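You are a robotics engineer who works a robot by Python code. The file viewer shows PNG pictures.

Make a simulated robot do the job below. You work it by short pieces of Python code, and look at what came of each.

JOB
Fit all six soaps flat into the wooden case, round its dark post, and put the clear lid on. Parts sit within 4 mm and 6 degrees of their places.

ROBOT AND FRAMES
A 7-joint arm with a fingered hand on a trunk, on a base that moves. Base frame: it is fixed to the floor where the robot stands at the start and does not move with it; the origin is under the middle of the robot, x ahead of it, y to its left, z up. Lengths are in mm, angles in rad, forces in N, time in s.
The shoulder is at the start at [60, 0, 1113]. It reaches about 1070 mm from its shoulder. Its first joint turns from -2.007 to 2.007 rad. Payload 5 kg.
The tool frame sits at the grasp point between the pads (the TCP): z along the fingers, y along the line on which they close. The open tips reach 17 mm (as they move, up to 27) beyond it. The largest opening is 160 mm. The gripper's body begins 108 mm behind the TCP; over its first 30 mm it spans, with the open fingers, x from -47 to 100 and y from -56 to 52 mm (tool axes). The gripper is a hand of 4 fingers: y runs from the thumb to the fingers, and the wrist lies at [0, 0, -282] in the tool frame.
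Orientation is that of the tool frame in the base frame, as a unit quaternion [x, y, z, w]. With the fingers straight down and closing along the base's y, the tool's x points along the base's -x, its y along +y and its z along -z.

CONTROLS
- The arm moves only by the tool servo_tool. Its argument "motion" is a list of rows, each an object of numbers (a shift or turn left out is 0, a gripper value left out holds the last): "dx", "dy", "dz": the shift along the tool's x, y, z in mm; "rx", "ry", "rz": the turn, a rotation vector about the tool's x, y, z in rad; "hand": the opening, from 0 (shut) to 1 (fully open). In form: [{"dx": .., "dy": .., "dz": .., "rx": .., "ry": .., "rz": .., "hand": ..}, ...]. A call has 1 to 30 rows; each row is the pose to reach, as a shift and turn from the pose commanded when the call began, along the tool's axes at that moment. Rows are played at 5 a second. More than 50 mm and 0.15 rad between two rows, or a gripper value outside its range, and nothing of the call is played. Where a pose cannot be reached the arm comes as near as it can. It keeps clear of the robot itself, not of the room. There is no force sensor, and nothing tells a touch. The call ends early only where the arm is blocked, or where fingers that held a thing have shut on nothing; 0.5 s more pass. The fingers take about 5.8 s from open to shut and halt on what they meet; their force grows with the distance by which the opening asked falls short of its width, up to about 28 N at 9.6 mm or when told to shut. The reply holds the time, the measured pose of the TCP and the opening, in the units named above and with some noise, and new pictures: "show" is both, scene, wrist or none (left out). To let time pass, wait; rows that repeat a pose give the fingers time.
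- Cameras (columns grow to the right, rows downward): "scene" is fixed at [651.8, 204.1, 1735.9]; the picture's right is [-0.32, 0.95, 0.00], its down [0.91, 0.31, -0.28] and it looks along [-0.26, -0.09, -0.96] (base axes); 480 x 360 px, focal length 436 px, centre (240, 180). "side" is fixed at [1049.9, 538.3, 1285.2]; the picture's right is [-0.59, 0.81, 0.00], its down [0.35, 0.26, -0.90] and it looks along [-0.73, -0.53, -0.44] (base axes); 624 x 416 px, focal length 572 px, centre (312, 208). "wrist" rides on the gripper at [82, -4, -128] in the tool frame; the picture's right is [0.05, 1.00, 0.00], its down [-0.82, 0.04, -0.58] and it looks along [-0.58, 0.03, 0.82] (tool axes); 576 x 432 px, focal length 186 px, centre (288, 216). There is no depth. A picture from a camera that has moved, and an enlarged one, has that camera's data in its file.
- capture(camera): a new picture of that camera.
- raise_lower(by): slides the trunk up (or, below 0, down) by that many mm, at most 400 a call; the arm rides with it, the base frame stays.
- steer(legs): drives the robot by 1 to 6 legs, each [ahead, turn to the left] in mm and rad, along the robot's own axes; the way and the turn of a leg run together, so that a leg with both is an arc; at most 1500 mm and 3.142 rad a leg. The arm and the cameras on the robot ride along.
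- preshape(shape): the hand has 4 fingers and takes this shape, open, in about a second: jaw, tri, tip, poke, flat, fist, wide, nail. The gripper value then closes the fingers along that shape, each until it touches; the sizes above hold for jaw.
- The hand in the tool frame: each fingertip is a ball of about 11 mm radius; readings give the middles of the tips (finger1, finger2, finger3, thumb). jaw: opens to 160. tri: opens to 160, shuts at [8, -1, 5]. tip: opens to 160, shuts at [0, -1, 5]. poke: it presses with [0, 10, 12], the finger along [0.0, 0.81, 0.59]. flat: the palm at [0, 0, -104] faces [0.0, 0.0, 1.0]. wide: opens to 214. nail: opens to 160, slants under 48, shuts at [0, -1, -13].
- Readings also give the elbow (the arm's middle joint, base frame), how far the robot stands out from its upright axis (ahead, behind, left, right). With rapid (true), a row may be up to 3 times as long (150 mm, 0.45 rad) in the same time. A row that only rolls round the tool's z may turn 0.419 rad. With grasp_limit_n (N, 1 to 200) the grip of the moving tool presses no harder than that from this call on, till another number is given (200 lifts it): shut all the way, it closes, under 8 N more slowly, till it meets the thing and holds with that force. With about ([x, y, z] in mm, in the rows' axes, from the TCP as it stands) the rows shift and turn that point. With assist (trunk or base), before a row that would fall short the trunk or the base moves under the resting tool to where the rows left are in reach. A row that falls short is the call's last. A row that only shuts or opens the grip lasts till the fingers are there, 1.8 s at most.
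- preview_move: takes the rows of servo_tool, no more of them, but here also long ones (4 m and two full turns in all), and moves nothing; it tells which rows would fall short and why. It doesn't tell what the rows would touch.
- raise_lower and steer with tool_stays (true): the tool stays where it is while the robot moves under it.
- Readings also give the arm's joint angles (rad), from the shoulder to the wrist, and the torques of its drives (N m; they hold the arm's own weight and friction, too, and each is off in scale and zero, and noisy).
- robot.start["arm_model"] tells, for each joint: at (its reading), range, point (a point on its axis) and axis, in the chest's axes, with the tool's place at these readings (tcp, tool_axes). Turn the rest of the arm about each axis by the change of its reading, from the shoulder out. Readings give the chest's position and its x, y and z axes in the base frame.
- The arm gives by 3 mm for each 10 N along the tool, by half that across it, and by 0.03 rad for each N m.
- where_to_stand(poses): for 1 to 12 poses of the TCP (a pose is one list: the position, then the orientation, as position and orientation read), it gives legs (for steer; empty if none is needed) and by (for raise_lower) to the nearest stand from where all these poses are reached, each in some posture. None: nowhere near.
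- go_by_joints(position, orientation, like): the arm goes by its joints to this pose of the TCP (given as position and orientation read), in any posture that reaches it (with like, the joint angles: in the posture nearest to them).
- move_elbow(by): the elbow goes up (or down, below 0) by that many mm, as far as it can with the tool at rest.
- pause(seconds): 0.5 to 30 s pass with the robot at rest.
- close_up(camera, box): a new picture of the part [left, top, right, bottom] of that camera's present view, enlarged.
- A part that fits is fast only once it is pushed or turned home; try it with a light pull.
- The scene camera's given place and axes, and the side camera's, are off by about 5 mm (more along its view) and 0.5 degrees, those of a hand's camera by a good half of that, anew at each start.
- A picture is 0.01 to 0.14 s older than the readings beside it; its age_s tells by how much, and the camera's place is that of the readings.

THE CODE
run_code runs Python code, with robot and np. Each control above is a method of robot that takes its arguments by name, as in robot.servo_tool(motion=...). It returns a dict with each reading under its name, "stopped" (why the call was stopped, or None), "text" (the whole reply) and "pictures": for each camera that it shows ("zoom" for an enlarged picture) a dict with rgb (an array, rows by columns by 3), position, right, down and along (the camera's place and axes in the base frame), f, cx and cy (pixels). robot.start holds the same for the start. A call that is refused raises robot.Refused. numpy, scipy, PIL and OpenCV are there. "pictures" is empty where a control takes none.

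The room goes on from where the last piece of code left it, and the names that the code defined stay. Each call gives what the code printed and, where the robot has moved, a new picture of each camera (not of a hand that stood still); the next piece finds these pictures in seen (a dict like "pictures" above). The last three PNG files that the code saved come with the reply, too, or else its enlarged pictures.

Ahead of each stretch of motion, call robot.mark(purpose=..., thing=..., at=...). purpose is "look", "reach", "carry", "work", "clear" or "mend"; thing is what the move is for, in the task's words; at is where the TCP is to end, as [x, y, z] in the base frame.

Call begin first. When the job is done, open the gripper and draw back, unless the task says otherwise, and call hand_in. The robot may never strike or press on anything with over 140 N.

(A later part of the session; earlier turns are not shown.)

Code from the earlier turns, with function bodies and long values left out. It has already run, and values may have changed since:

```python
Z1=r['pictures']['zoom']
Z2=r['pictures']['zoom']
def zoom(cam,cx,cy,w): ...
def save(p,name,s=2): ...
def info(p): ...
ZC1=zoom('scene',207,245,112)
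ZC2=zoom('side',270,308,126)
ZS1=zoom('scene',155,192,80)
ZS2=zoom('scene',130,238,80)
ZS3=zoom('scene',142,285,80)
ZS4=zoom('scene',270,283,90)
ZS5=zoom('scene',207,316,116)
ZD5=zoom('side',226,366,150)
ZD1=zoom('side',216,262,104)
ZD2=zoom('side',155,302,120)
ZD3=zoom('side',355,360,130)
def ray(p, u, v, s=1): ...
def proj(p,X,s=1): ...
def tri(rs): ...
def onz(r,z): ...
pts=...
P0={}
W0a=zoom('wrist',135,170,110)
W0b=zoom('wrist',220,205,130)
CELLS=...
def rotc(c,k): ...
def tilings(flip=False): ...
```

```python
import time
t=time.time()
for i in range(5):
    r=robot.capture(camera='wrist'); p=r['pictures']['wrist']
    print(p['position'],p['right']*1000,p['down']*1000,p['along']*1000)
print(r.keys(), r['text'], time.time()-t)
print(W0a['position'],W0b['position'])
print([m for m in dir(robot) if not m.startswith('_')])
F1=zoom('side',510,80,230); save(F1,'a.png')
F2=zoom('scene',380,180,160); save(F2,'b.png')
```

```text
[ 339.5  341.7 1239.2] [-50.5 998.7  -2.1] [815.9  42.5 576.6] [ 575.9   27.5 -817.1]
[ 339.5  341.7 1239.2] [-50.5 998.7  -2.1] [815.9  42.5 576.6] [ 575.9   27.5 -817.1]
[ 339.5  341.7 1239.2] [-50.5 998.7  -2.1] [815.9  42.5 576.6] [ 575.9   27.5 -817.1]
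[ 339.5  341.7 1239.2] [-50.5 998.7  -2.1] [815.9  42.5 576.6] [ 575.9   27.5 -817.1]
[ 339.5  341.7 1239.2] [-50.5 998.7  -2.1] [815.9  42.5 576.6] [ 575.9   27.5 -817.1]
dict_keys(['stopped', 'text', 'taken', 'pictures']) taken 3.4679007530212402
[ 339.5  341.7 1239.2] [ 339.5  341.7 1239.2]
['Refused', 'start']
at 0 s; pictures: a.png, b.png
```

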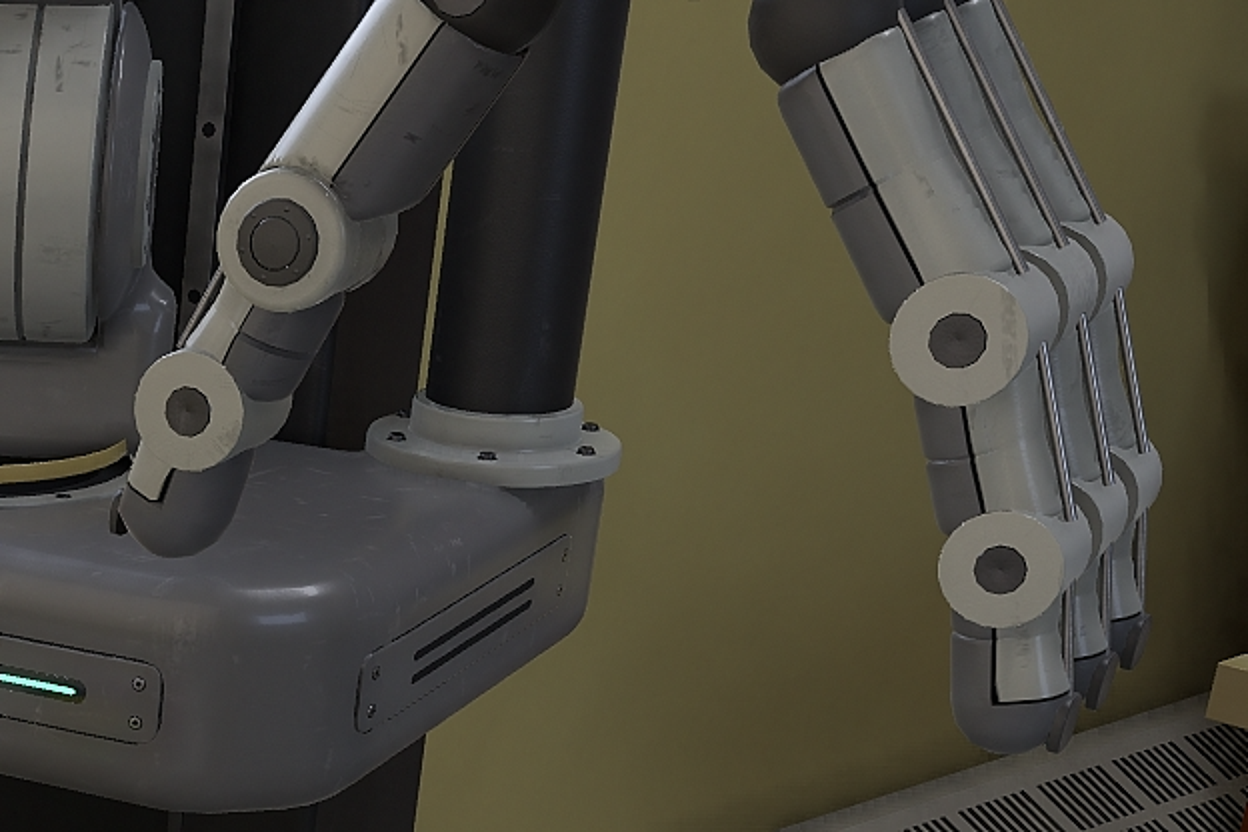

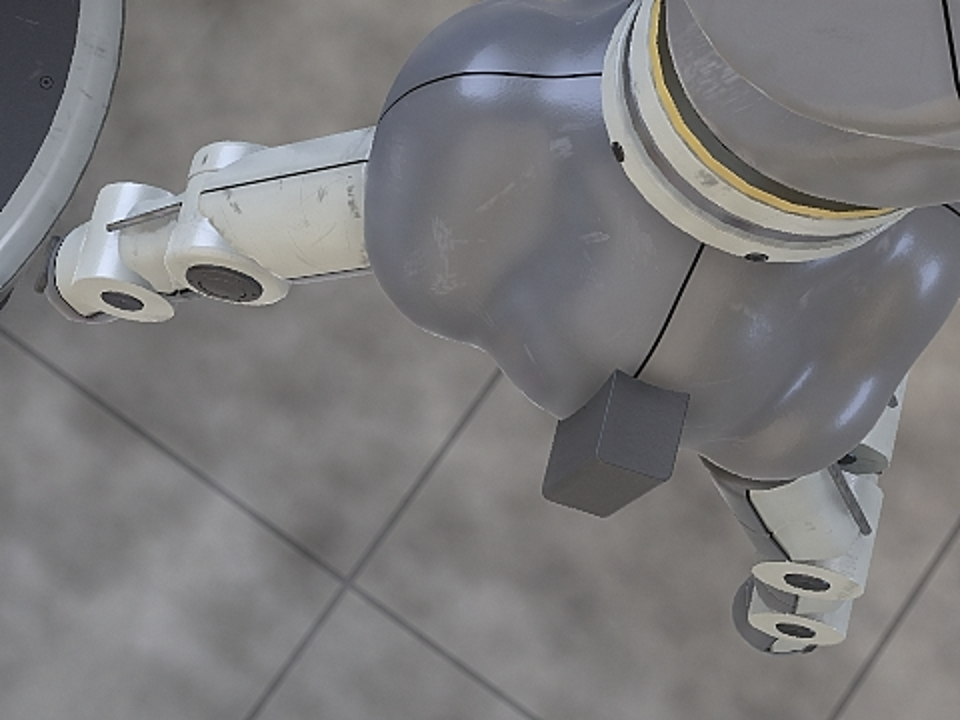

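```python
lib=r'''
import numpy as np, cv2
from scipy.spatial.transform import Rotation as Rot
from scipy.optimize import least_squares
from scipy.ndimage import map_coordinates, gaussian_filter1d
from PIL import Image, ImageDraw
PITCH=20.0
def Rz(a):
    c,s=np.cos(a),np.sin(a); return np.array([[c,-s,0],[s,c,0],[0,0,1.]])
def RV(v): return Rot.from_rotvec(np.array(v,float)).as_matrix()
def outline(cells,g):
    S=set(cells); E={}
    for a,b in cells:
        if (a,b-1) not in S: E[(a-.5,b-.5)]=(a+.5,b-.5)
        if (a+1,b) not in S: E[(a+.5,b-.5)]=(a+.5,b+.5)
        if (a,b+1) not in S: E[(a+.5,b+.5)]=(a-.5,b+.5)
        if (a-1,b) not in S: E[(a-.5,b+.5)]=(a-.5,b-.5)
    p0=min(E);L=[p0]
    while E[L[-1]]!=p0: L.append(E[L[-1]])
    L=np.array(L);out=[];cv=[]
    for i in range(len(L)):
        d0=L[i]-L[i-1];d1=L[(i+1)%len(L)]-L[i]
        cr=d0[0]*d1[1]-d0[1]*d1[0]
        if abs(cr)<.5: continue
        n0=np.array([d0[1],-d0[0]]);n1=np.array([d1[1],-d1[0]])
        out.append(L[i]*PITCH-g*(n0+n1));cv.append(cr>0)
    return np.array(out),cv
def rect(hx,hy,cx=0,cy=0): return np.array([[cx-hx,cy-hy],[cx+hx,cy-hy],[cx+hx,cy+hy],[cx-hx,cy+hy]]),[True]*4
def prism_edges(poly,cv,z0,z1,bottom=True):
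    # rows: A,B,n1,n2 (sharp edge ends and the normals of both faces)
    E=[];n=len(poly)
    N=[]
    for i in range(n):
        d=poly[(i+1)%n]-poly[i];d=d/np.linalg.norm(d);N.append([d[1],-d[0],0])
    for i in range(n):
        a=poly[i];b=poly[(i+1)%n]
        E.append([[*a,z1],[*b,z1],N[i],[0,0,1]])
        if bottom: E.append([[*a,z0],[*b,z0],N[i],[0,0,-1]])
        if cv[i]: E.append([[*a,z0],[*a,z1],N[i-1],N[i]])
    return np.array(E,float)
def camR(p):
    R=np.stack([p['right'],p['down'],p['along']],1);U,_,V=np.linalg.svd(R);return U@V
def camcorr(p,c):
    if '_R' not in p: p['_R']=camR(p)
    R=p['_R']; return R@RV(np.array(c[3:6])*1e-3), np.array(p['position'],float)+R@np.array(c[:3])
def prj(p,cam,X):
    R,t=cam; d=(np.asarray(X,float)-t)@R
    return np.stack([d[...,0]/d[...,2]*p['f']+p['cx'],d[...,1]/d[...,2]*p['f']+p['cy']],-1)
def dirs(p,uv):
    uv=np.asarray(uv,float)
    d=np.stack([(uv[...,0]-p['cx'])/p['f'],(uv[...,1]-p['cy'])/p['f'],np.ones(uv.shape[:-1])],-1)
    return d/np.linalg.norm(d,axis=-1,keepdims=True)
def inpoly(poly,P):
    x=P[...,0];y=P[...,1];ins=np.zeros(x.shape,bool)
    for i in range(len(poly)):
        x0,y0=poly[i-1];x1,y1=poly[i]
        if abs(y1-y0)<1e-9: continue
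        ins^=((y0>y)!=(y1>y))&(x<(x1-x0)*(y-y0)/(y1-y0)+x0)
    return ins
def occluded(X,o,solids):
    D=o-X;D/=np.linalg.norm(D,axis=1,keepdims=True)
    ts=np.r_[np.arange(1,20,.7),np.arange(20,110,1.5)]
    Q=X[:,None]+D[:,None]*ts[None,:,None]
    occ=np.zeros(len(X),bool)
    for (R,t,poly,z0,z1) in solids:
        L=(Q-t)@R
        occ|=((L[...,2]>z0)&(L[...,2]<z1)&inpoly(poly,L)).any(1)
    return occ
'''
open('lib.py','w').write(lib); exec(lib)
# rough bundle with hand-picked corners
for p in (ZC1,ZS1,ZS2,ZS3,ZS4,ZS5,Z1): p['cam']='scene'
for p in (ZC2,ZD1,ZD2,ZD3,ZD5,Z2): p['cam']='side'
for p in (W0a,W0b): p['cam']='wrist'
add={'g0':(W0a,188,57),'g1':(W0a,191,140),'g2':(W0a,520,279),'g3':(W0a,520,198),'y0':(W0a,173,284),'y1':(W0a,252,457),'y2':(W0a,340,466),'y4':(W0a,496,398),'y5':(W0a,465,310),
'o0':(W0a,475,579),'o1':(W0a,487,712),'o5':(W0a,661,633),'p0':(W0a,307,800),'mat':(W0b,1110,302),'x0':(W0b,704,347),'x1':(W0b,770,350),'x2':(W0b,845,415),'x3':(W0b,640,405),'b3':(W0b,583,183),'l0':(W0b,342,492),'l3':(W0b,792,642),'knob':(W0b,522,719)}
for k,v in add.items():
    if len(pts[k])==2: pts[k].append(v)
PRI={'scene':np.array([4,4,8,7,7,7.]),'side':np.array([4,4,8,7,7,7.]),'wrist':np.array([2.5,2.5,4,4,4,4.])}
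def rb(x,ret=False):
    C={'scene':x[:6],'side':x[6:12],'wrist':x[12:18]}
    res=[C[k]/PRI[k] for k in C]; out={}
    for k,v in pts.items():
        rs=[]
        for p,u,w in v:
            R,t=camcorr(p,C[p['cam']]); rs.append((t,R@dirs(p,[u/2,w/2])))
        X,_=tri(rs); out[k]=X
        for o,d in rs: res.append(np.cross(X-o,d)/0.3)
        if len(k)==2 and k[0] in 'gyoptx': res.append([(X[2]-x[18])/0.3])
    return out if ret else np.concatenate(res)
s=least_squares(rb,np.r_[np.zeros(18),830],loss='soft_l1'); print(s.x.reshape(-1)[:18].reshape(3,6),s.x[18],np.sqrt(np.mean(s.fun**2)))
print(np.sqrt(np.diag(np.linalg.inv(s.jac.T@s.jac))))
P1=rb(s.x,True); X0=s.x
for k in P1: print(k,P1[k])
```

```text
[[ 0.75  2.85  1.02 -1.79  8.79  6.02]
 [ 1.21 -1.    1.41 -0.69  0.51  1.89]
 [-0.76 -0.16 -0.51 -5.31  5.54  1.04]] 835.6607014038655 0.465230694791906
[3.08 3.79 5.09 4.02 3.75 3.37 2.94 3.08 5.25 1.15 3.16 1.75 2.28 2.37 2.99 2.75 3.2  2.82 4.05]
g0 [442.56 -38.31 835.92]
g1 [458.71 -46.31 835.45]
g2 [483.26   6.42 835.65]
g3 [466.81  13.86 835.66]
g2b [483.35   6.03 812.68]
g3b [467.11  13.89 812.84]
y0 [488.03 -65.91 835.67]
y1 [525.92 -68.28 835.6 ]
y2 [527.01 -49.91 835.92]
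y4 [509.58  -9.15 835.86]
y5 [490.93  -8.34 835.12]
o0 [552.74 -32.79 836.11]
o1 [588.63 -45.89 835.64]
o5 [565.24   2.81 835.4 ]
p0 [ 616.   -101.31  835.67]
p1 [647.9  -80.18 835.49]
p2 [626.8  -48.11 835.69]
p3 [595.   -69.42 835.88]
t0 [688.78 -15.43 835.51]
t1 [705.38  -6.28 835.92]
t2 [677.65  44.66 835.62]
t3 [661.36  35.69 835.39]
t2b [677.89  44.85 812.94]
x0 [570.68 221.79 835.49]
x1 [570.66 240.21 835.65]
x2 [591.03 259.92 835.67]
x3 [590.43 201.68 835.87]
mat [564.2  334.87 810.93]
post0 [554.23 107.14 831.46]
post1 [571.82 100.77 831.37]
post2 [577.78 117.75 831.22]
post3 [560.85 124.52 831.91]
post2b [578.23 118.19 820.97]
b1 [577.03  23.83 819.74]
b2 [624.15 155.64 819.46]
b3 [530.36 189.49 819.64]
l0 [623.47 110.77 839.81]
l1 [714.81  75.52 840.88]
l3 [673.72 238.61 840.28]
knob [694.08 156.66 858.24]
at 0 s; pictures: none, as the robot has not moved
```

```python
lib2=r'''
def geom(name,P):
    # list of (poly,cv,z0,z1,r,bottom) in the object's frame (origin at its underside)
    if name in CELLS:
        poly,cv=outline(CELLS[name],P['soap'][0]); return [(poly,cv,0,P['soap'][1],P['soap'][2],True)]
    if name=='case':
        d=P['cased']
        return [(*rect(d[0],d[1]),0,d[2],d[3],True),(*rect(d[4],d[4],10,10),d[2],d[5],d[6],True)]
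    if name=='mat':
        d=P['matd']; return [(*rect(d[0],d[1]),-d[2],0,d[3],True)]
    if name=='lid':
        d=P['lidd']; return [(*rect(d[0],d[1]),0,d[2],0.3,False)]
def pose(v,P):
    v=np.asarray(v,float)
    if len(v)==3: return Rz(v[2]),np.array([v[0],v[1],P['zm'][0]])
    return Rz(v[2])@RV([v[4],v[5],0]),np.array([v[0],v[1],P['zm'][0]+v[3]])
def objedges(name,key,P):
    R,t=pose(P[key],P); Es=[];rs=[]
    for poly,cv,z0,z1,r,bt in geom(name,P):
        E=prism_edges(poly,cv,z0,z1,bt); Es.append(E); rs+= [r]*len(E)
    E=np.concatenate(Es)@R.T; E[:,:2]+=t
    return E,np.array(rs)
WALL=[41.0,61.0,4.0,22.5]
def solids(state,P):
    out=[]
    for name,key in state.items():
        R,t=pose(P[key],P)
        for poly,cv,z0,z1,r,bt in geom(name,P): out.append((R,t,poly,z0,z1))
        if name=='case':
            a,b,w,h=WALL
            for s in(-1,1):
                out.append((R,t,rect(w/2+.3,b+w+.3,s*(a+w/2),0)[0],5,h)); out.append((R,t,rect(a+w+.3,w/2+.3,0,s*(b+w/2))[0],5,h))
                out.append((R,t,rect(5,49,s*56,0)[0],-1,6)); out.append((R,t,rect(33,5,0,s*76)[0],-1,6))
    return out
def getcam(p,P):
    c=P[p['cam']]
    if 'view' in p and p['view'] in P: c=c+P[p['view']]
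    return camcorr(p,c)
HUE={'g':(52,14),'y':(26,6),'o':(11,6),'p':(132,10),'t':(90,9),'x':(160,12)}
def huemask(name,rgb):
    hsv=cv2.cvtColor(np.clip(rgb,0,255).astype(np.uint8).reshape(-1,1,3),cv2.COLOR_RGB2HSV).reshape(rgb.shape).astype(int)
    h,w=HUE[name]; return (abs((hsv[...,0]-h+90)%180-90)<=w)&(hsv[...,1]>60)
def detect(p,state,P,names=None,rng_mm=2.0,step=1.5,minc=22):
    cam=getcam(p,P);o=cam[1];sol=solids(state,P);img=p['rgb'].astype(float);H,W=img.shape[:2];obs=[]
    for name,key in state.items():
        if names and name not in names: continue
        E,rs=objedges(name,key,P); I=[];UV=[];SG=[]
        for i,((A,B,n1,n2),r) in enumerate(zip(E,rs)):
            L=np.linalg.norm(B-A);e=(B-A)/L
            st=step*(3 if name=='mat' else 1)
            ts=np.arange(2.2,L-2.2,st)
            if len(ts)==0: continue
            C=A-r*(n1+n2)+ts[:,None]*e
            V=o-C;dist=np.linalg.norm(V,axis=1);V/=dist[:,None]
            if (V[0]@n1)*(V[0]@n2)>0: continue
            m=np.cross(e,V[0]);m/=np.linalg.norm(m);sg=np.sign(m@(n1+n2));m*=sg
            X=C+r*m
            if ((X-o)@cam[0][:,2]).min()<10: continue
            uv=prj(p,cam,X);nv=prj(p,cam,X+m)-uv;tv=prj(p,cam,X+e)-uv
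            tl=np.linalg.norm(tv,axis=1,keepdims=True);tv/=tl
            nv-=tv*(nv*tv).sum(1,keepdims=True);sc=np.linalg.norm(nv,axis=1);nv/=sc[:,None]
            ok=(uv[:,0]>8)&(uv[:,0]<W-8)&(uv[:,1]>8)&(uv[:,1]<H-8)
            if not ok.any(): continue
            ok&=~occluded(X+0.4*m,o,sol)
            for j in np.where(ok)[0]:
                rg=max(rng_mm*sc[j],1.5); s=np.arange(-rg-4,rg+4,.25)
                prof=0
                for dt in(-1.5,0,1.5):
                    q=uv[j]+s[:,None]*nv[j]+dt*tv[j]-.5
                    prof=prof+np.stack([map_coordinates(img[...,c],[q[:,1],q[:,0]],order=1,mode='nearest') for c in range(3)],1)/3
                g=np.linalg.norm(gaussian_filter1d(prof,3,axis=0,order=1),axis=1)*4
                ks=np.arange(16,len(s)-16);ks=ks[(g[ks]>=g[ks-1])&(g[ks]>g[ks+1])]
                if name in HUE and len(ks): ks=ks[huemask(name,prof[ks-10])&~huemask(name,prof[ks+14])]
                if len(ks)==0: continue
                k=ks[np.argmax(g[ks])]
                if np.linalg.norm(prof[k-8]-prof[k+8])<minc: continue
                d=(g[k-1]-g[k+1])/(2*(g[k-1]-2*g[k]+g[k+1]))
                I.append(i);UV.append(uv[j]+(s[k]+.25*d)*nv[j]);SG.append(sg)
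        if len(I)>2: obs.append(dict(p=p,name=name,key=key,i=np.array(I),uv=np.array(UV),d=dirs(p,np.array(UV)),sg=np.array(SG)))
    return obs
def resid(ob,P,cache=None):
    k=(ob['name'],ob['key'])
    if cache is None: cache={}
    if k not in cache: cache[k]=objedges(*k,P)
    E,rs=cache[k];E=E[ob['i']];r=rs[ob['i']]
    ck=id(ob['p'])
    if ck not in cache: cache[ck]=getcam(ob['p'],P)
    R,o=cache[ck];d=ob['d']@R.T
    e=E[:,1]-E[:,0];m=np.cross(e,-d);m*=(ob['sg']/np.linalg.norm(m,axis=1))[:,None]
    C=E[:,0]-r[:,None]*(E[:,2]+E[:,3])
    return ((o-C)*m).sum(1)-r
def fit(obs,P,free,pri,sig=0.25,extra=None,nfev=25):
    sz=[len(P[k]) for k in free];ix=np.cumsum([0]+sz)
    def un(x):
        Q=dict(P)
        for k,a,b in zip(free,ix,ix[1:]): Q[k]=x[a:b].copy()
        return Q
    def f(x):
        Q=un(x);c={}
        r=np.concatenate([resid(o,Q,c) for o in obs])/sig
        r=np.sign(r)*np.sqrt(np.log1p(r*r))*0.5
        out=[r]+[(Q[k]-pri[k][0])/pri[k][1] for k in free if k in pri]
        if extra: out.append(extra(Q))
        return np.concatenate(out)
    s=least_squares(f,np.concatenate([P[k] for k in free]),x_scale='jac',max_nfev=nfev,diff_step=None,ftol=1e-5)
    P.update(un(s.x))
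    sd=np.sqrt(np.abs(np.diag(np.linalg.pinv(s.jac.T@s.jac))))
    return {k:sd[a:b] for k,a,b in zip(free,ix,ix[1:])}
def overlay(p,state,P,name,obs=(),s=2,lines=()):
    im=Image.fromarray(p['rgb']);im=im.resize((im.width*s,im.height*s),Image.BICUBIC);D=ImageDraw.Draw(im);cam=getcam(p,P)
    for n,key in state.items():
        E,_=objedges(n,key,P)
        for A,B,_,_ in E:
            if min((A-cam[1])@cam[0][:,2],(B-cam[1])@cam[0][:,2])<10: continue
            D.line([tuple(prj(p,cam,A)*s-.5),tuple(prj(p,cam,B)*s-.5)],fill=(255,0,0))
    for A,B in lines: D.line([tuple(prj(p,cam,A)*s-.5),tuple(prj(p,cam,B)*s-.5)],fill=(0,255,255))
    for o in obs:
        if o['p'] is p:
            for u,v in o['uv']*s-.5: D.ellipse([u-1,v-1,u+1,v+1],fill=(0,0,255))
    im.save(name)
'''
open('lib2.py','w').write(lib2); exec(lib2)
def ang(a,b): d=P1[b]-P1[a]; return np.arctan2(d[1],d[0])
def mk(corner,loc,yaw): 
    c=P1[corner][:2]-Rz(yaw)[:2,:2]@np.array(loc); return np.array([c[0],c[1],yaw])
P={'scene':X0[:6].copy(),'side':X0[6:12].copy(),'wrist':X0[12:18].copy(),'zm':np.array([811.8]),'soap':np.array([.75,24,1.]),
'cased':np.array([50,70,8,1,9,20,1.]),'lidd':np.array([49,69,29.])}
P['g0']=mk('g0',[-9.25,-29.25],ang('g0','g3')-np.pi/2)
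P['y0']=mk('y0',[-9.25,-9.25],ang('y0','y5')-np.pi/2)
P['o0']=mk('o0',[-9.25,-9.25],ang('o0','o1'))
P['p0']=mk('p0',[-9.25,-9.25],ang('p0','p1'))
P['t0']=mk('t1',[9.25,-29.25],ang('t1','t2')-np.pi/2)
P['x0']=mk('x3',[-9.25,-29.25],ang('x3','x2')-np.pi/2)
P['case0']=mk('b1',[50,-70],ang('b1','b2')-np.pi/2)
P['lid0']=mk('l0',[-49,-69],ang('l0','l3')-np.pi/2)
state={n:n+'0' for n in list(CELLS)+['case','lid']}
pri={k:(np.zeros(6),v) for k,v in PRI.items()}
pri['soap']=(P['soap'].copy(),np.array([1,2,.7]));pri['cased']=(P['cased'].copy(),np.array([2,2,2,.5,1,2,.5]));pri['lidd']=(P['lidd'].copy(),np.array([2,2,2.]))
pics0=[ZC1,ZS1,ZS2,ZS3,ZS4,ZS5,ZC2,ZD1,ZD2,ZD3,ZD5,W0a,W0b]
t=time.time()
for rg in (1.5,0.7):
    OBS0=sum([detect(p,state,P,rng_mm=rg) for p in pics0],[])
    sd=fit(OBS0,P,list(P),pri)
print(time.time()-t)
for k in P: print(k,P[k],sd[k])
for o in OBS0: r=resid(o,P); print(o['p']['cam'],o['name'],len(r),round(np.median(r),2),round(np.median(abs(r)),2),end=' | ')
overlay(ZC2,state,P,'a.png',OBS0);overlay(ZD1,state,P,'b.png',OBS0);overlay(W0b,state,P,'c.png',OBS0)
```

```text
4.421743869781494
scene [ 0.71  3.   -1.87  1.35  7.47  6.82] [2.29 2.53 2.58 1.76 1.98 2.74]
side [ 0.17 -0.23  1.16  0.64  0.91  0.97] [2.42 2.5  2.46 0.54 2.56 1.29]
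wrist [-0.56 -0.65 -1.58  0.86  3.62 -0.31] [2.05 2.17 2.53 1.08 1.78 2.33]
zm [810.39] [2.55]
soap [ 0.52 23.8   1.35] [0.03 0.11 0.12]
cased [50.49 70.46  7.68  0.62  9.48 19.92  1.33] [0.08 0.12 0.18 0.21 0.09 0.21 0.34]
lidd [49.11 69.08 28.6 ] [0.09 0.11 0.12]
g0 [460.29 -19.48  -0.44] [2.49 2.1  0.  ]
y0 [495.18 -61.01  -0.06] [2.54 2.1  0.  ]
o0 [562.33 -30.71  -0.35] [2.5  2.08 0.  ]
p0 [616.91 -92.25   0.58] [2.59 2.12 0.  ]
t0 [682.13  11.76   0.49] [2.46 2.09 0.  ]
x0 [598.3  229.    -0.01] [2.26 2.01 0.  ]
case0 [551.67 104.07  -0.35] [2.35 2.03 0.  ]
lid0 [693.26 154.99  -0.37] [2.32 2.05 0.  ]
scene y 12 0.02 0.02 | scene o 33 -0.01 0.02 | scene t 5 -0.05 0.05 | scene x 67 -0.03 0.04 | scene case 312 0.0 0.04 | scene lid 32 0.01 0.02 | scene g 120 -0.01 0.03 | scene y 129 0.02 0.02 | scene case 23 0.06 0.06 | scene o 126 0.0 0.02 | scene p 116 0.01 0.02 | scene case 10 -0.09 0.09 | scene p 25 0.05 0.05 | scene t 122 0.01 0.02 | scene lid 30 0.03 0.03 | scene x 154 -0.0 0.03 | scene t 26 -0.0 0.03 | scene x 87 -0.03 0.04 | scene case 31 -0.02 0.05 | scene lid 234 0.01 0.02 | side y 6 -0.05 0.05 | side x 37 0.02 0.02 | side case 94 -0.02 0.05 | side lid 68 0.02 0.05 | side g 102 0.01 0.04 | side y 132 0.02 0.03 | side o 107 -0.04 0.05 | side case 6 -0.08 0.08 | side y 11 0.09 0.09 | side o 115 -0.05 0.05 | side p 99 -0.05 0.06 | side t 120 -0.06 0.06 | side lid 34 0.0 0.01 | side x 140 0.02 0.04 | side case 8 -0.03 0.03 | side t 28 -0.07 0.07 | side case 9 0.06 0.06 | side lid 157 0.0 0.04 | wrist g 119 0.03 0.04 | wrist y 128 0.03 0.05 | wrist o 110 0.04 0.05 | wrist p 69 0.04 0.08 | wrist case 31 0.06 0.07 | wrist x 110 0.04 0.06 | wrist case 64 -0.02 0.08 | wrist lid 95 -0.02 0.03 |
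at 0 s; pictures: a.png, b.png, c.png
```

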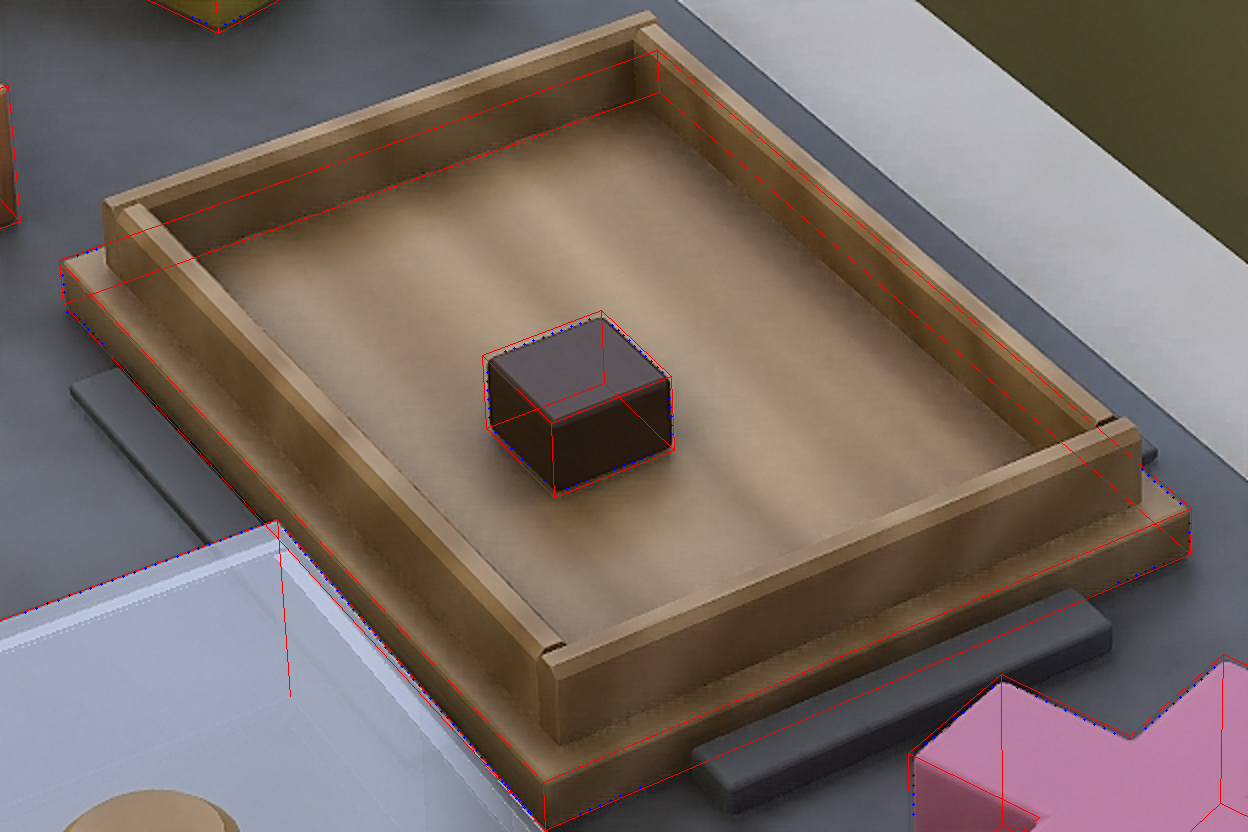

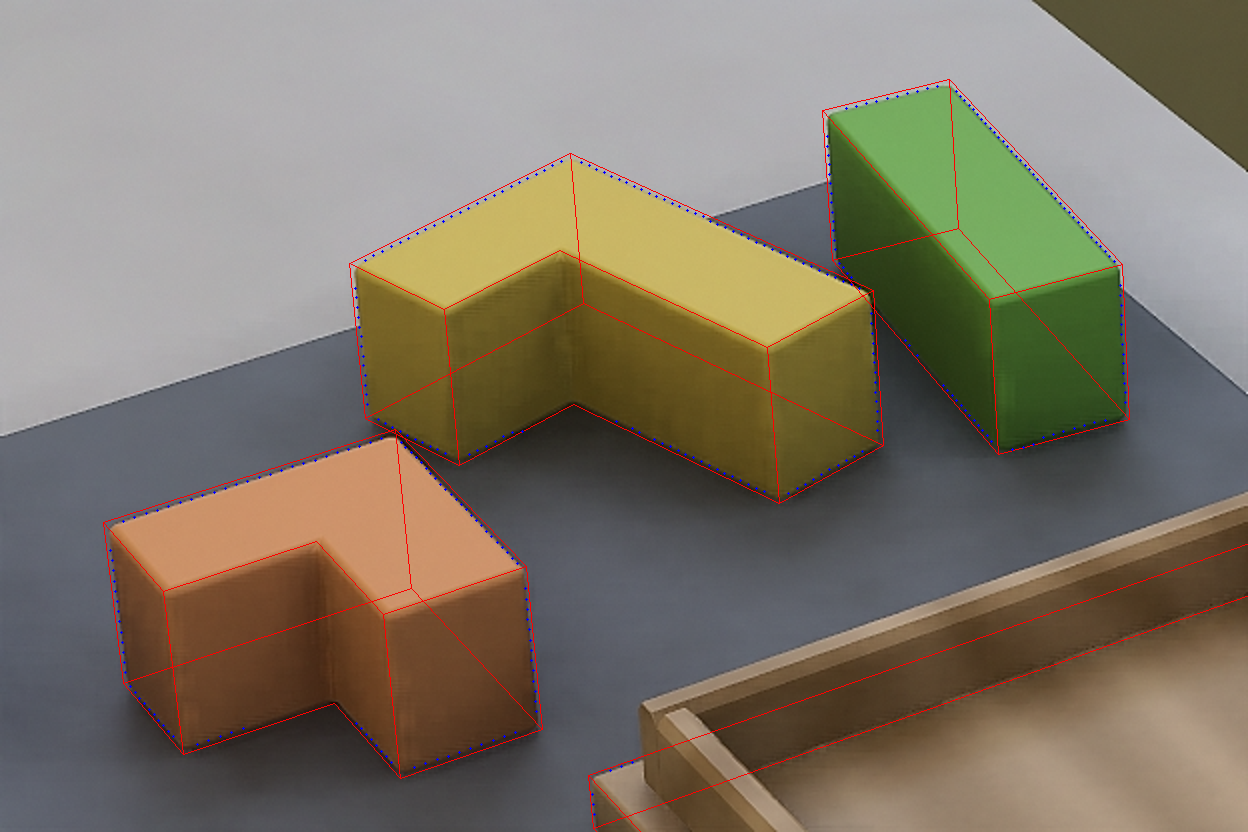

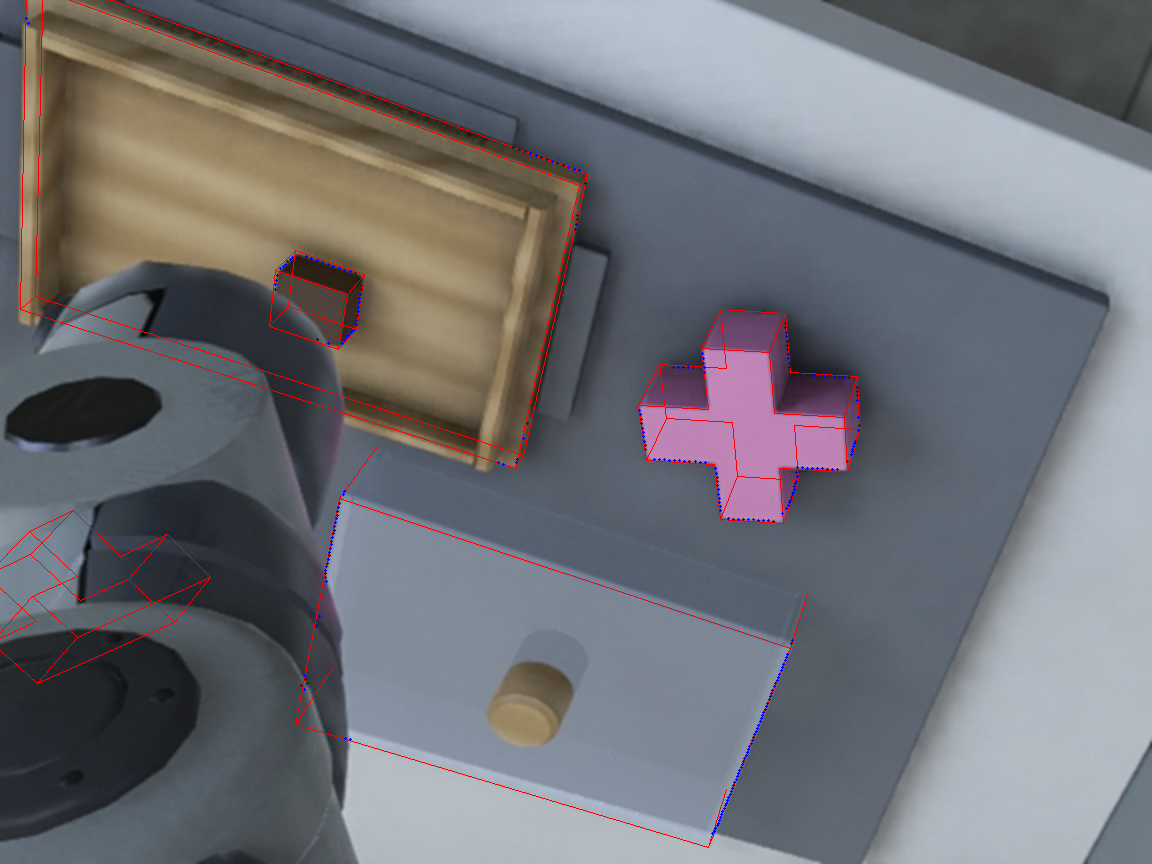

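```python
np.set_printoptions(precision=3,suppress=True,linewidth=170)
def zoom(cam,cx,cy,w):
    W,H={'scene':(480,360),'side':(624,416),'wrist':(576,432)}[cam]
    q=3 if cam=='side' else 4
    w=int(min(np.ceil(w/q)*q,W)); h=w*H//W
    l=int(round(min(max(cx-w/2,0),W-w))); t=int(round(min(max(cy-h/2,0),H-h)))
    p=robot.close_up(camera=cam,box=[l,t,l+w,t+h])['pictures']['zoom']; p['cam']=cam
    return p
def cray(p,u,v,s=2):
    R,t=getcam(p,P); return t,R@dirs(p,[u/s,v/s])
def loc(key,X): R,t=pose(P[key],P); return (X-t)@R
def wor(key,X): R,t=pose(P[key],P); return np.asarray(X,float)@R.T+t
A1=zoom('scene',213,258,80); save(A1,'a.png',3)
A2=zoom('side',280,325,105); save(A2,'b.png')
A3=zoom('side',255,385,105); 
im=np.clip((A3['rgb'].astype(float)-60)*2.2,0,255).astype(np.uint8); save(im,'c.png')
print('knob',loc('lid0',tri([cray(*a) for a in pts['knob']])[0]))
```

```text
knob [-0.337 -0.647 45.281]
at 0 s; pictures: a.png, b.png, c.png
```

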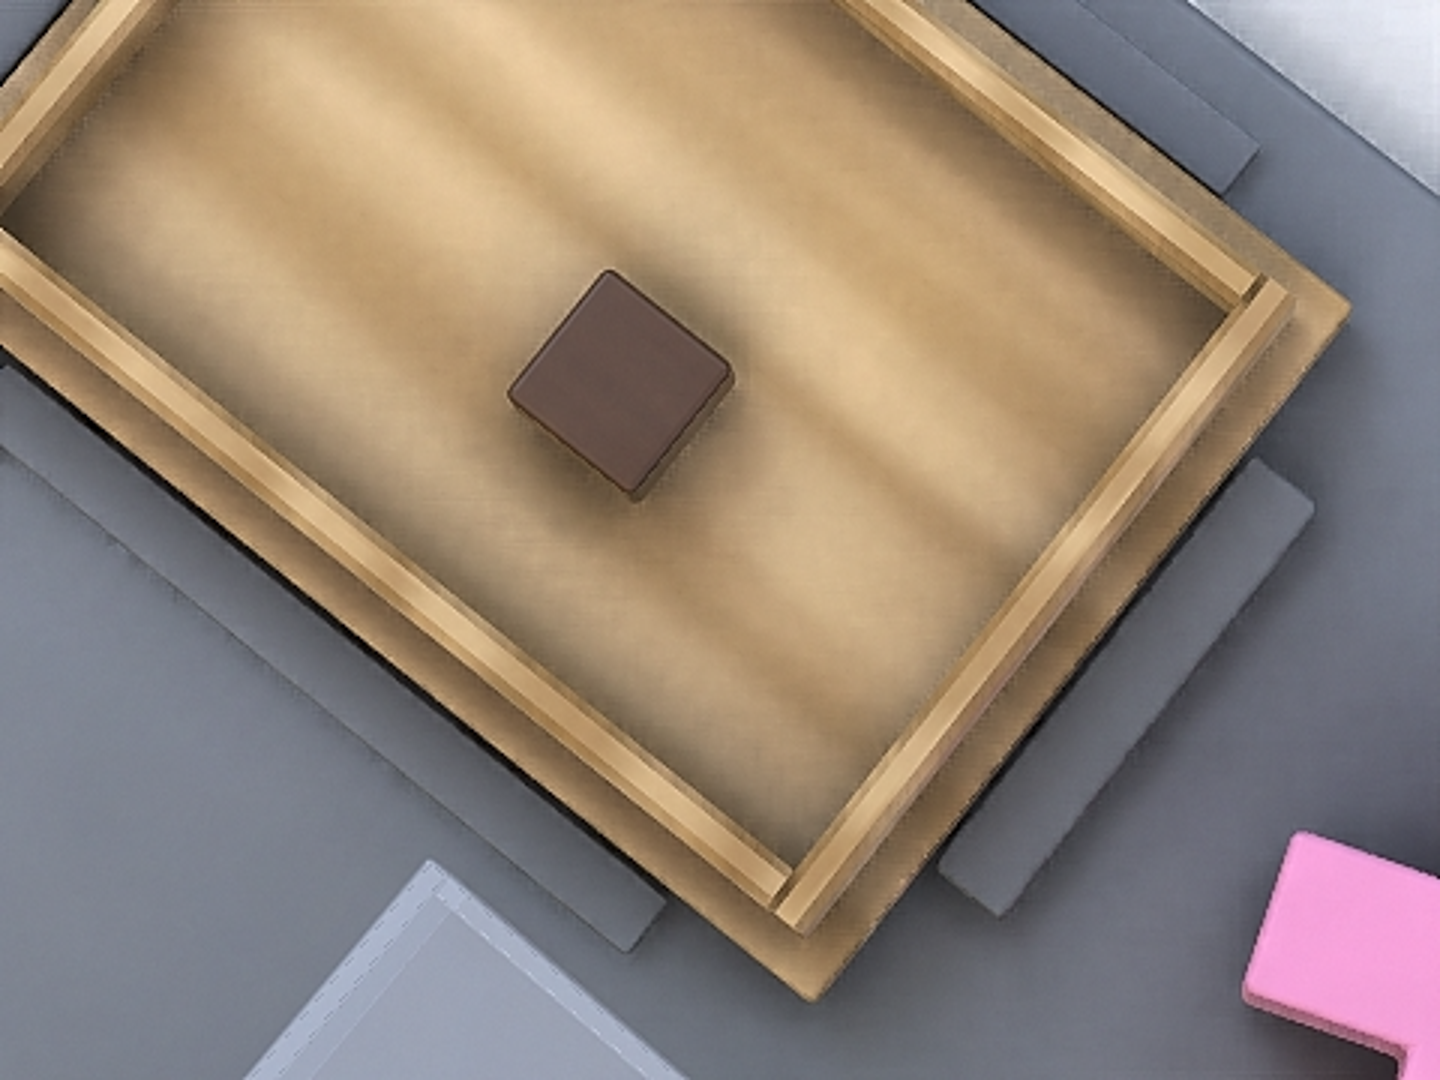

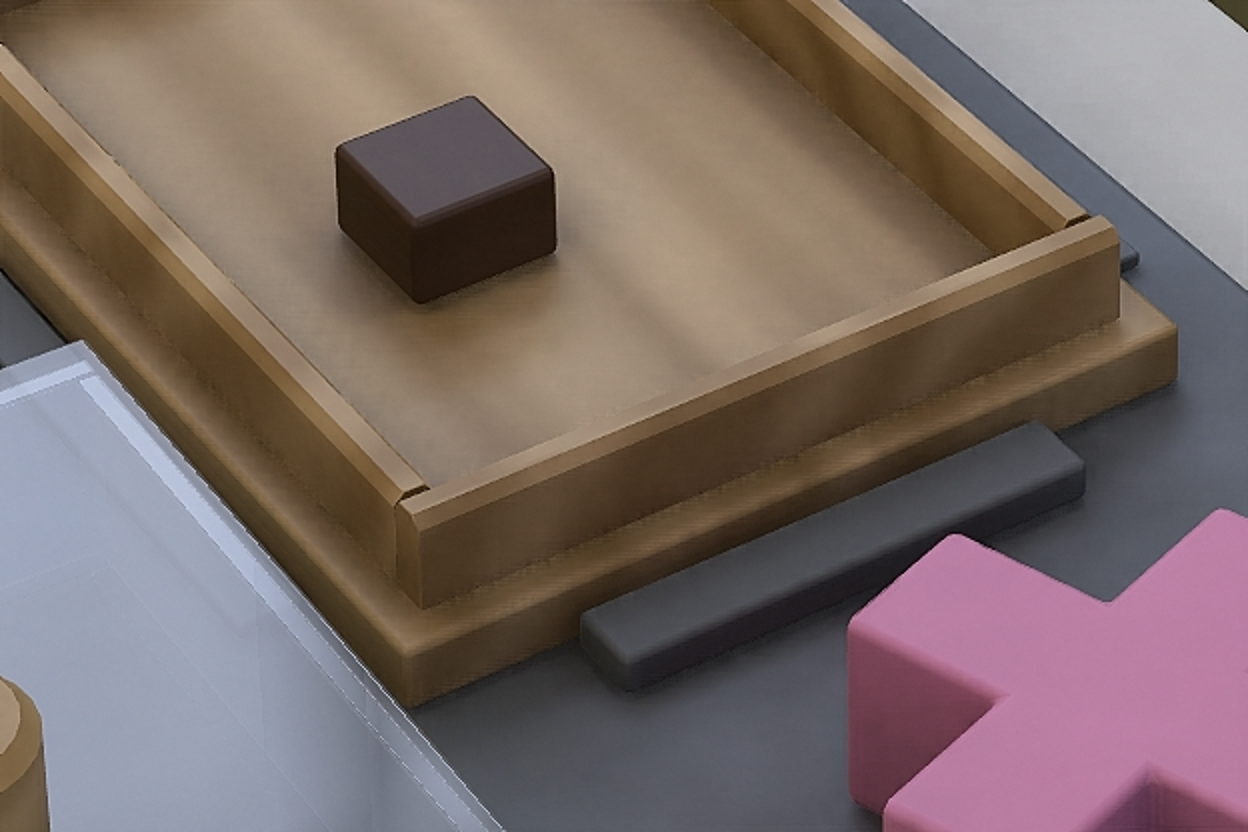

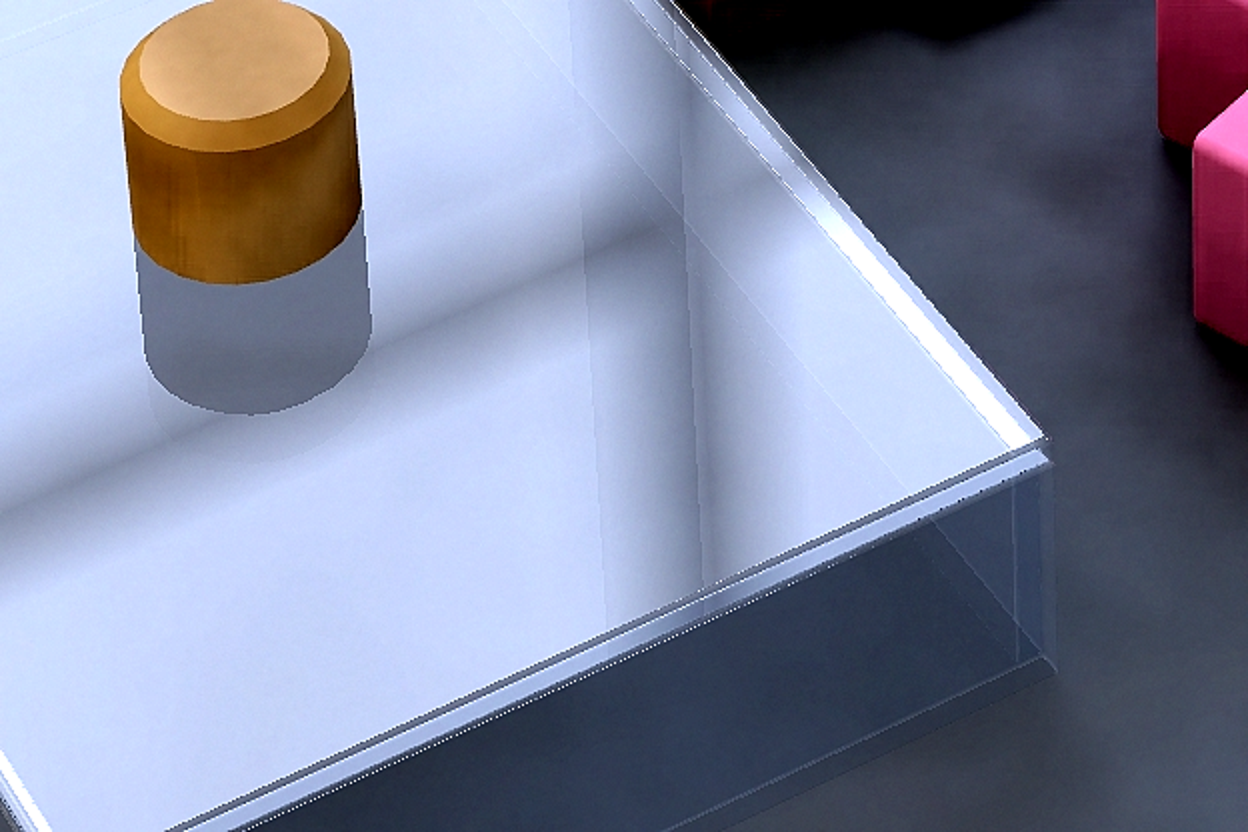

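```python
zf=P['zm'][0]+8
print('outer foot',loc('case0',onz(cray(A2,422,608),zf)),loc('case0',onz(cray(A2,1119,320),zf)),loc('case0',onz(cray(A2,399,585),zf)))
print('inner foot',loc('case0',onz(cray(ZC2,636,98),zf)),loc('case0',onz(cray(A2,995,252),zf)),loc('case0',onz(cray(ZC2,200,255),zf)))
for a,b in [((796,920),(415,514)),((785,911),(406,503)),((1286,292),(1111,225)),((804,934),(421,530)),((1296,302),(1119,240)),((787,879),(417,484))]:
    X,e=tri([cray(A1,*a,3),cray(A2,*b)]); print(loc('case0',X),e[0])
zl=P['zm'][0]
print('lid foot',loc('lid0',onz(cray(A3,1057,672),zl)),loc('lid0',onz(cray(A3,1018,664),zl)),loc('lid0',onz(cray(A3,1042,655),zl)))
print('knob r',loc('lid0',onz(cray(A3,121,85),zl+44)),loc('lid0',onz(cray(A3,352,72),zl+44)),loc('lid0',onz(cray(A3,238,284),zl+28.6)))
AM=robot.start['arm_model']
def fk(q,chest=(0,0,1113)):
    R=np.eye(3);t=np.zeros(3)
    for a,p,ax,qq in zip(AM['at'],AM['point'],AM['axis'],q):
        Ri=RV(np.array(ax)/np.linalg.norm(ax)*(qq-a));p=np.array(p)
        t=t+R@(p-Ri@p);R=R@Ri
    return R@np.array(AM['tool_axes']).T,R@np.array(AM['tcp'])+t+np.array(chest)
RD=np.diag([-1.,1,-1])
def Rtool(psi): return Rz(psi)@RD
def row(R0,t0,R,t,h=None):
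    d=R0.T@(t-t0);r=Rot.from_matrix(R0.T@R).as_rotvec()
    o=dict(dx=d[0],dy=d[1],dz=d[2],rx=r[0],ry=r[1],rz=r[2])
    if h is not None:o['hand']=h
    return {k:float(v) for k,v in o.items()}
t0=np.array([420.7,346.3,1112])
for psi in (-3.49,-1.92,-0.35,1.22,2.79):
    rows=[row(RD,t0,Rtool(psi/2),np.array([490,200,1000.])),row(RD,t0,Rtool(psi),np.array([550,100,850.]))]
    r=robot.preview_move(motion=rows); print(psi,r['text'])
print(r)
for k in state.values(): print(k,P[k])
```

```text
outer foot [45.236 65.403  8.   ] [-45.141  66.      8.   ] [45.36  60.702  8.   ]
inner foot [-40.518 -60.339   8.   ] [-40.803  47.46    8.   ] [ 33.235 -59.824   8.   ]
[44.693 64.105 19.357] 0.13832211581423634
[44.762 62.501 19.8  ] 0.2140092947491934
[-45.307  64.16   19.894] 0.06067018302059663
[45.173 65.81  18.567] 0.03109261018435414
[-45.274  65.715  18.783] 0.0227730045548294
[42.014 60.373 19.728] 0.3751504985113665
lid foot [-49.165  69.099   0.   ] [-46.597  66.233   0.   ] [-49.086  66.473   0.   ]
knob r [ 9.415 -5.467 44.   ] [-9.928  4.781 44.   ] [ 5.225  9.349 28.6  ]
-3.49 would fall short: row 2 (row 2: joint 7 at its end (1 is at the shoulder); short by 27.0 mm and 0.646 rad; another posture of the arm reaches the last pose; with assist the robot looks for a place from which the rows are in reach)
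fingertips at the last pose, as now bent (base frame): [[547.0, 5.0, 843.0], [519.0, 16.0, 843.0], [491.0, 26.0, 843.0], [581.0, 187.0, 846.0]]
-1.92 every row is in reach
fingertips at the last pose, as now bent (base frame): [[645.0, 98.0, 843.0], [635.0, 69.0, 843.0], [624.0, 41.0, 843.0], [464.0, 132.0, 846.0]]
-0.35 every row is in reach
fingertips at the last pose, as now bent (base frame): [[553.0, 195.0, 843.0], [581.0, 185.0, 843.0], [609.0, 174.0, 843.0], [518.0, 14.0, 846.0]]
1.22 every row is in reach
fingertips at the last pose, as now bent (base frame): [[455.0, 103.0, 843.0], [465.0, 131.0, 843.0], [476.0, 159.0, 843.0], [636.0, 69.0, 846.0]]
2.79 would fall short: row 2 (row 2: joint 7 at its end (1 is at the shoulder); short by 84.0 mm and 0.628 rad; another posture of the arm reaches the last pose; with assist the robot looks for a place from which the rows are in reach)
fingertips at the last pose, as now bent (base frame): [[547.0, 5.0, 843.0], [519.0, 16.0, 843.0], [491.0, 26.0, 843.0], [582.0, 187.0, 846.0]]
{'stopped': None, 'text': 'would fall short: row 2 (row 2: joint 7 at its end (1 is at the shoulder); short by 84.0 mm and 0.628 rad; another posture of the arm reaches the last pose; with assist the robot looks for a place from which the rows are in reach)\nfingertips at the last pose, as now bent (base frame): [[547.0, 5.0, 843.0], [519.0, 16.0, 843.0], [491.0, 26.0, 843.0], [582.0, 187.0, 846.0]]', 'would fall short': 'row 2 (row 2: joint 7 at its end (1 is at the shoulder); short by 84.0 mm and 0.628 rad; another posture of the arm reaches the last pose; with assist the robot looks for a place from which the rows are in reach)', 'fingertips at the last pose, as now bent (base frame)': [[547.0, 5.0, 843.0], [519.0, 16.0, 843.0], [491.0, 26.0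, 843.0], [582.0, 187.0, 846.0]], 'pictures': {}}
g0 [460.287 -19.483  -0.443]
y0 [495.18  -61.01   -0.058]
o0 [562.326 -30.705  -0.346]
p0 [616.912 -92.249   0.584]
t0 [682.129  11.757   0.492]
x0 [598.304 228.995  -0.015]
case0 [551.671 104.073  -0.347]
lid0 [693.259 154.994  -0.374]
at 0 s; pictures: scene, wrist, side
```

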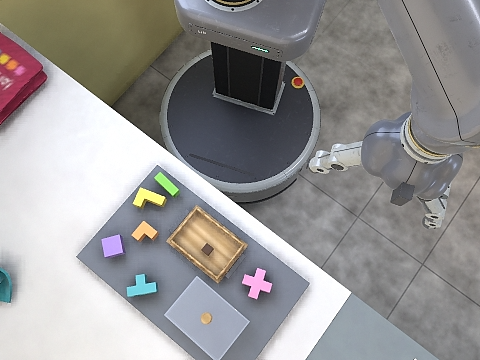

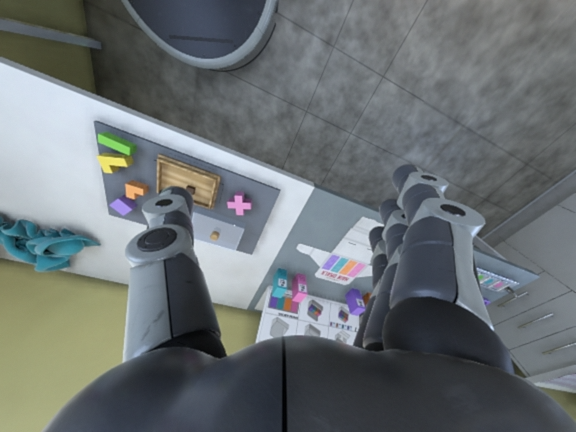

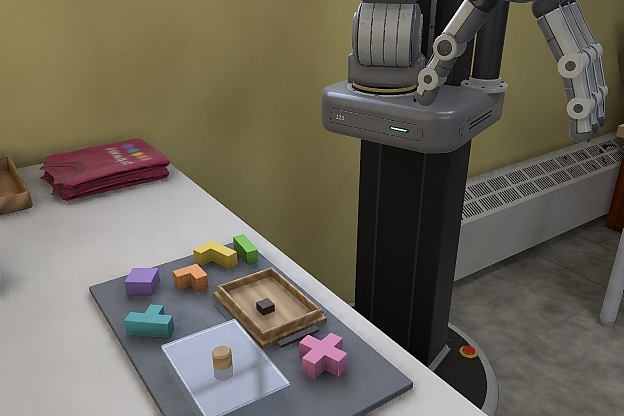

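```python
WALL[:]=[40.5,60.5,5.0,20.3]
robot.mark(purpose='reach',thing='orange soap',at=[569,-23,835])
r=robot.preshape(shape='tip'); print(r['text'])
LOG=[dict(r=robot.start),dict(r=r)]
p=robot.capture(camera='wrist')['pictures']['wrist']; info(p)
```

```text
clock: 0.9
position: [419.8, 348.2, 1111.2]
orientation: [-0.001, 1.0, 0.001, 0.0]
finger_gap: 160.2
shape: tip
fingertips: [[29.8, 120.3, -10.0], [-0.4, 89.3, 7.4], [-30.0, 119.9, -9.7], [0.2, -93.8, 4.2]]
joint angles: [-0.401, 0.216, 0.421, 1.702, -0.518, 1.475, -1.152]
joint torques: [0.93, -18.12, 0.62, -10.31, -0.15, -0.01, -0.06]
elbow: [162.5, 58.7, 1483.8]
trunk travel left (down, up): [-722.0, 268.0]
robot x, y, heading: [0.5, 2.3, 0.001]
stands out: [481.0, 302.0, 481.0, 345.0]
chest position: [0.9, 0.6, 1112.2]
chest axes: [[1.0, 0.0, 0.0], [0.0, 1.0, -0.0002], [0.0, 0.0002, 1.0]]
{'position': array([ 339.6,  341.7, 1239.2]), 'right': array([-0.05 ,  0.999, -0.002]), 'down': array([0.816, 0.042, 0.577]), 'along': array([ 0.576,  0.028, -0.817]), 'f': 185.5, 'cx': 288.0, 'cy': 216.0, 'age_s': 0.032}
at 1 s; pictures: scene, wrist, side
```

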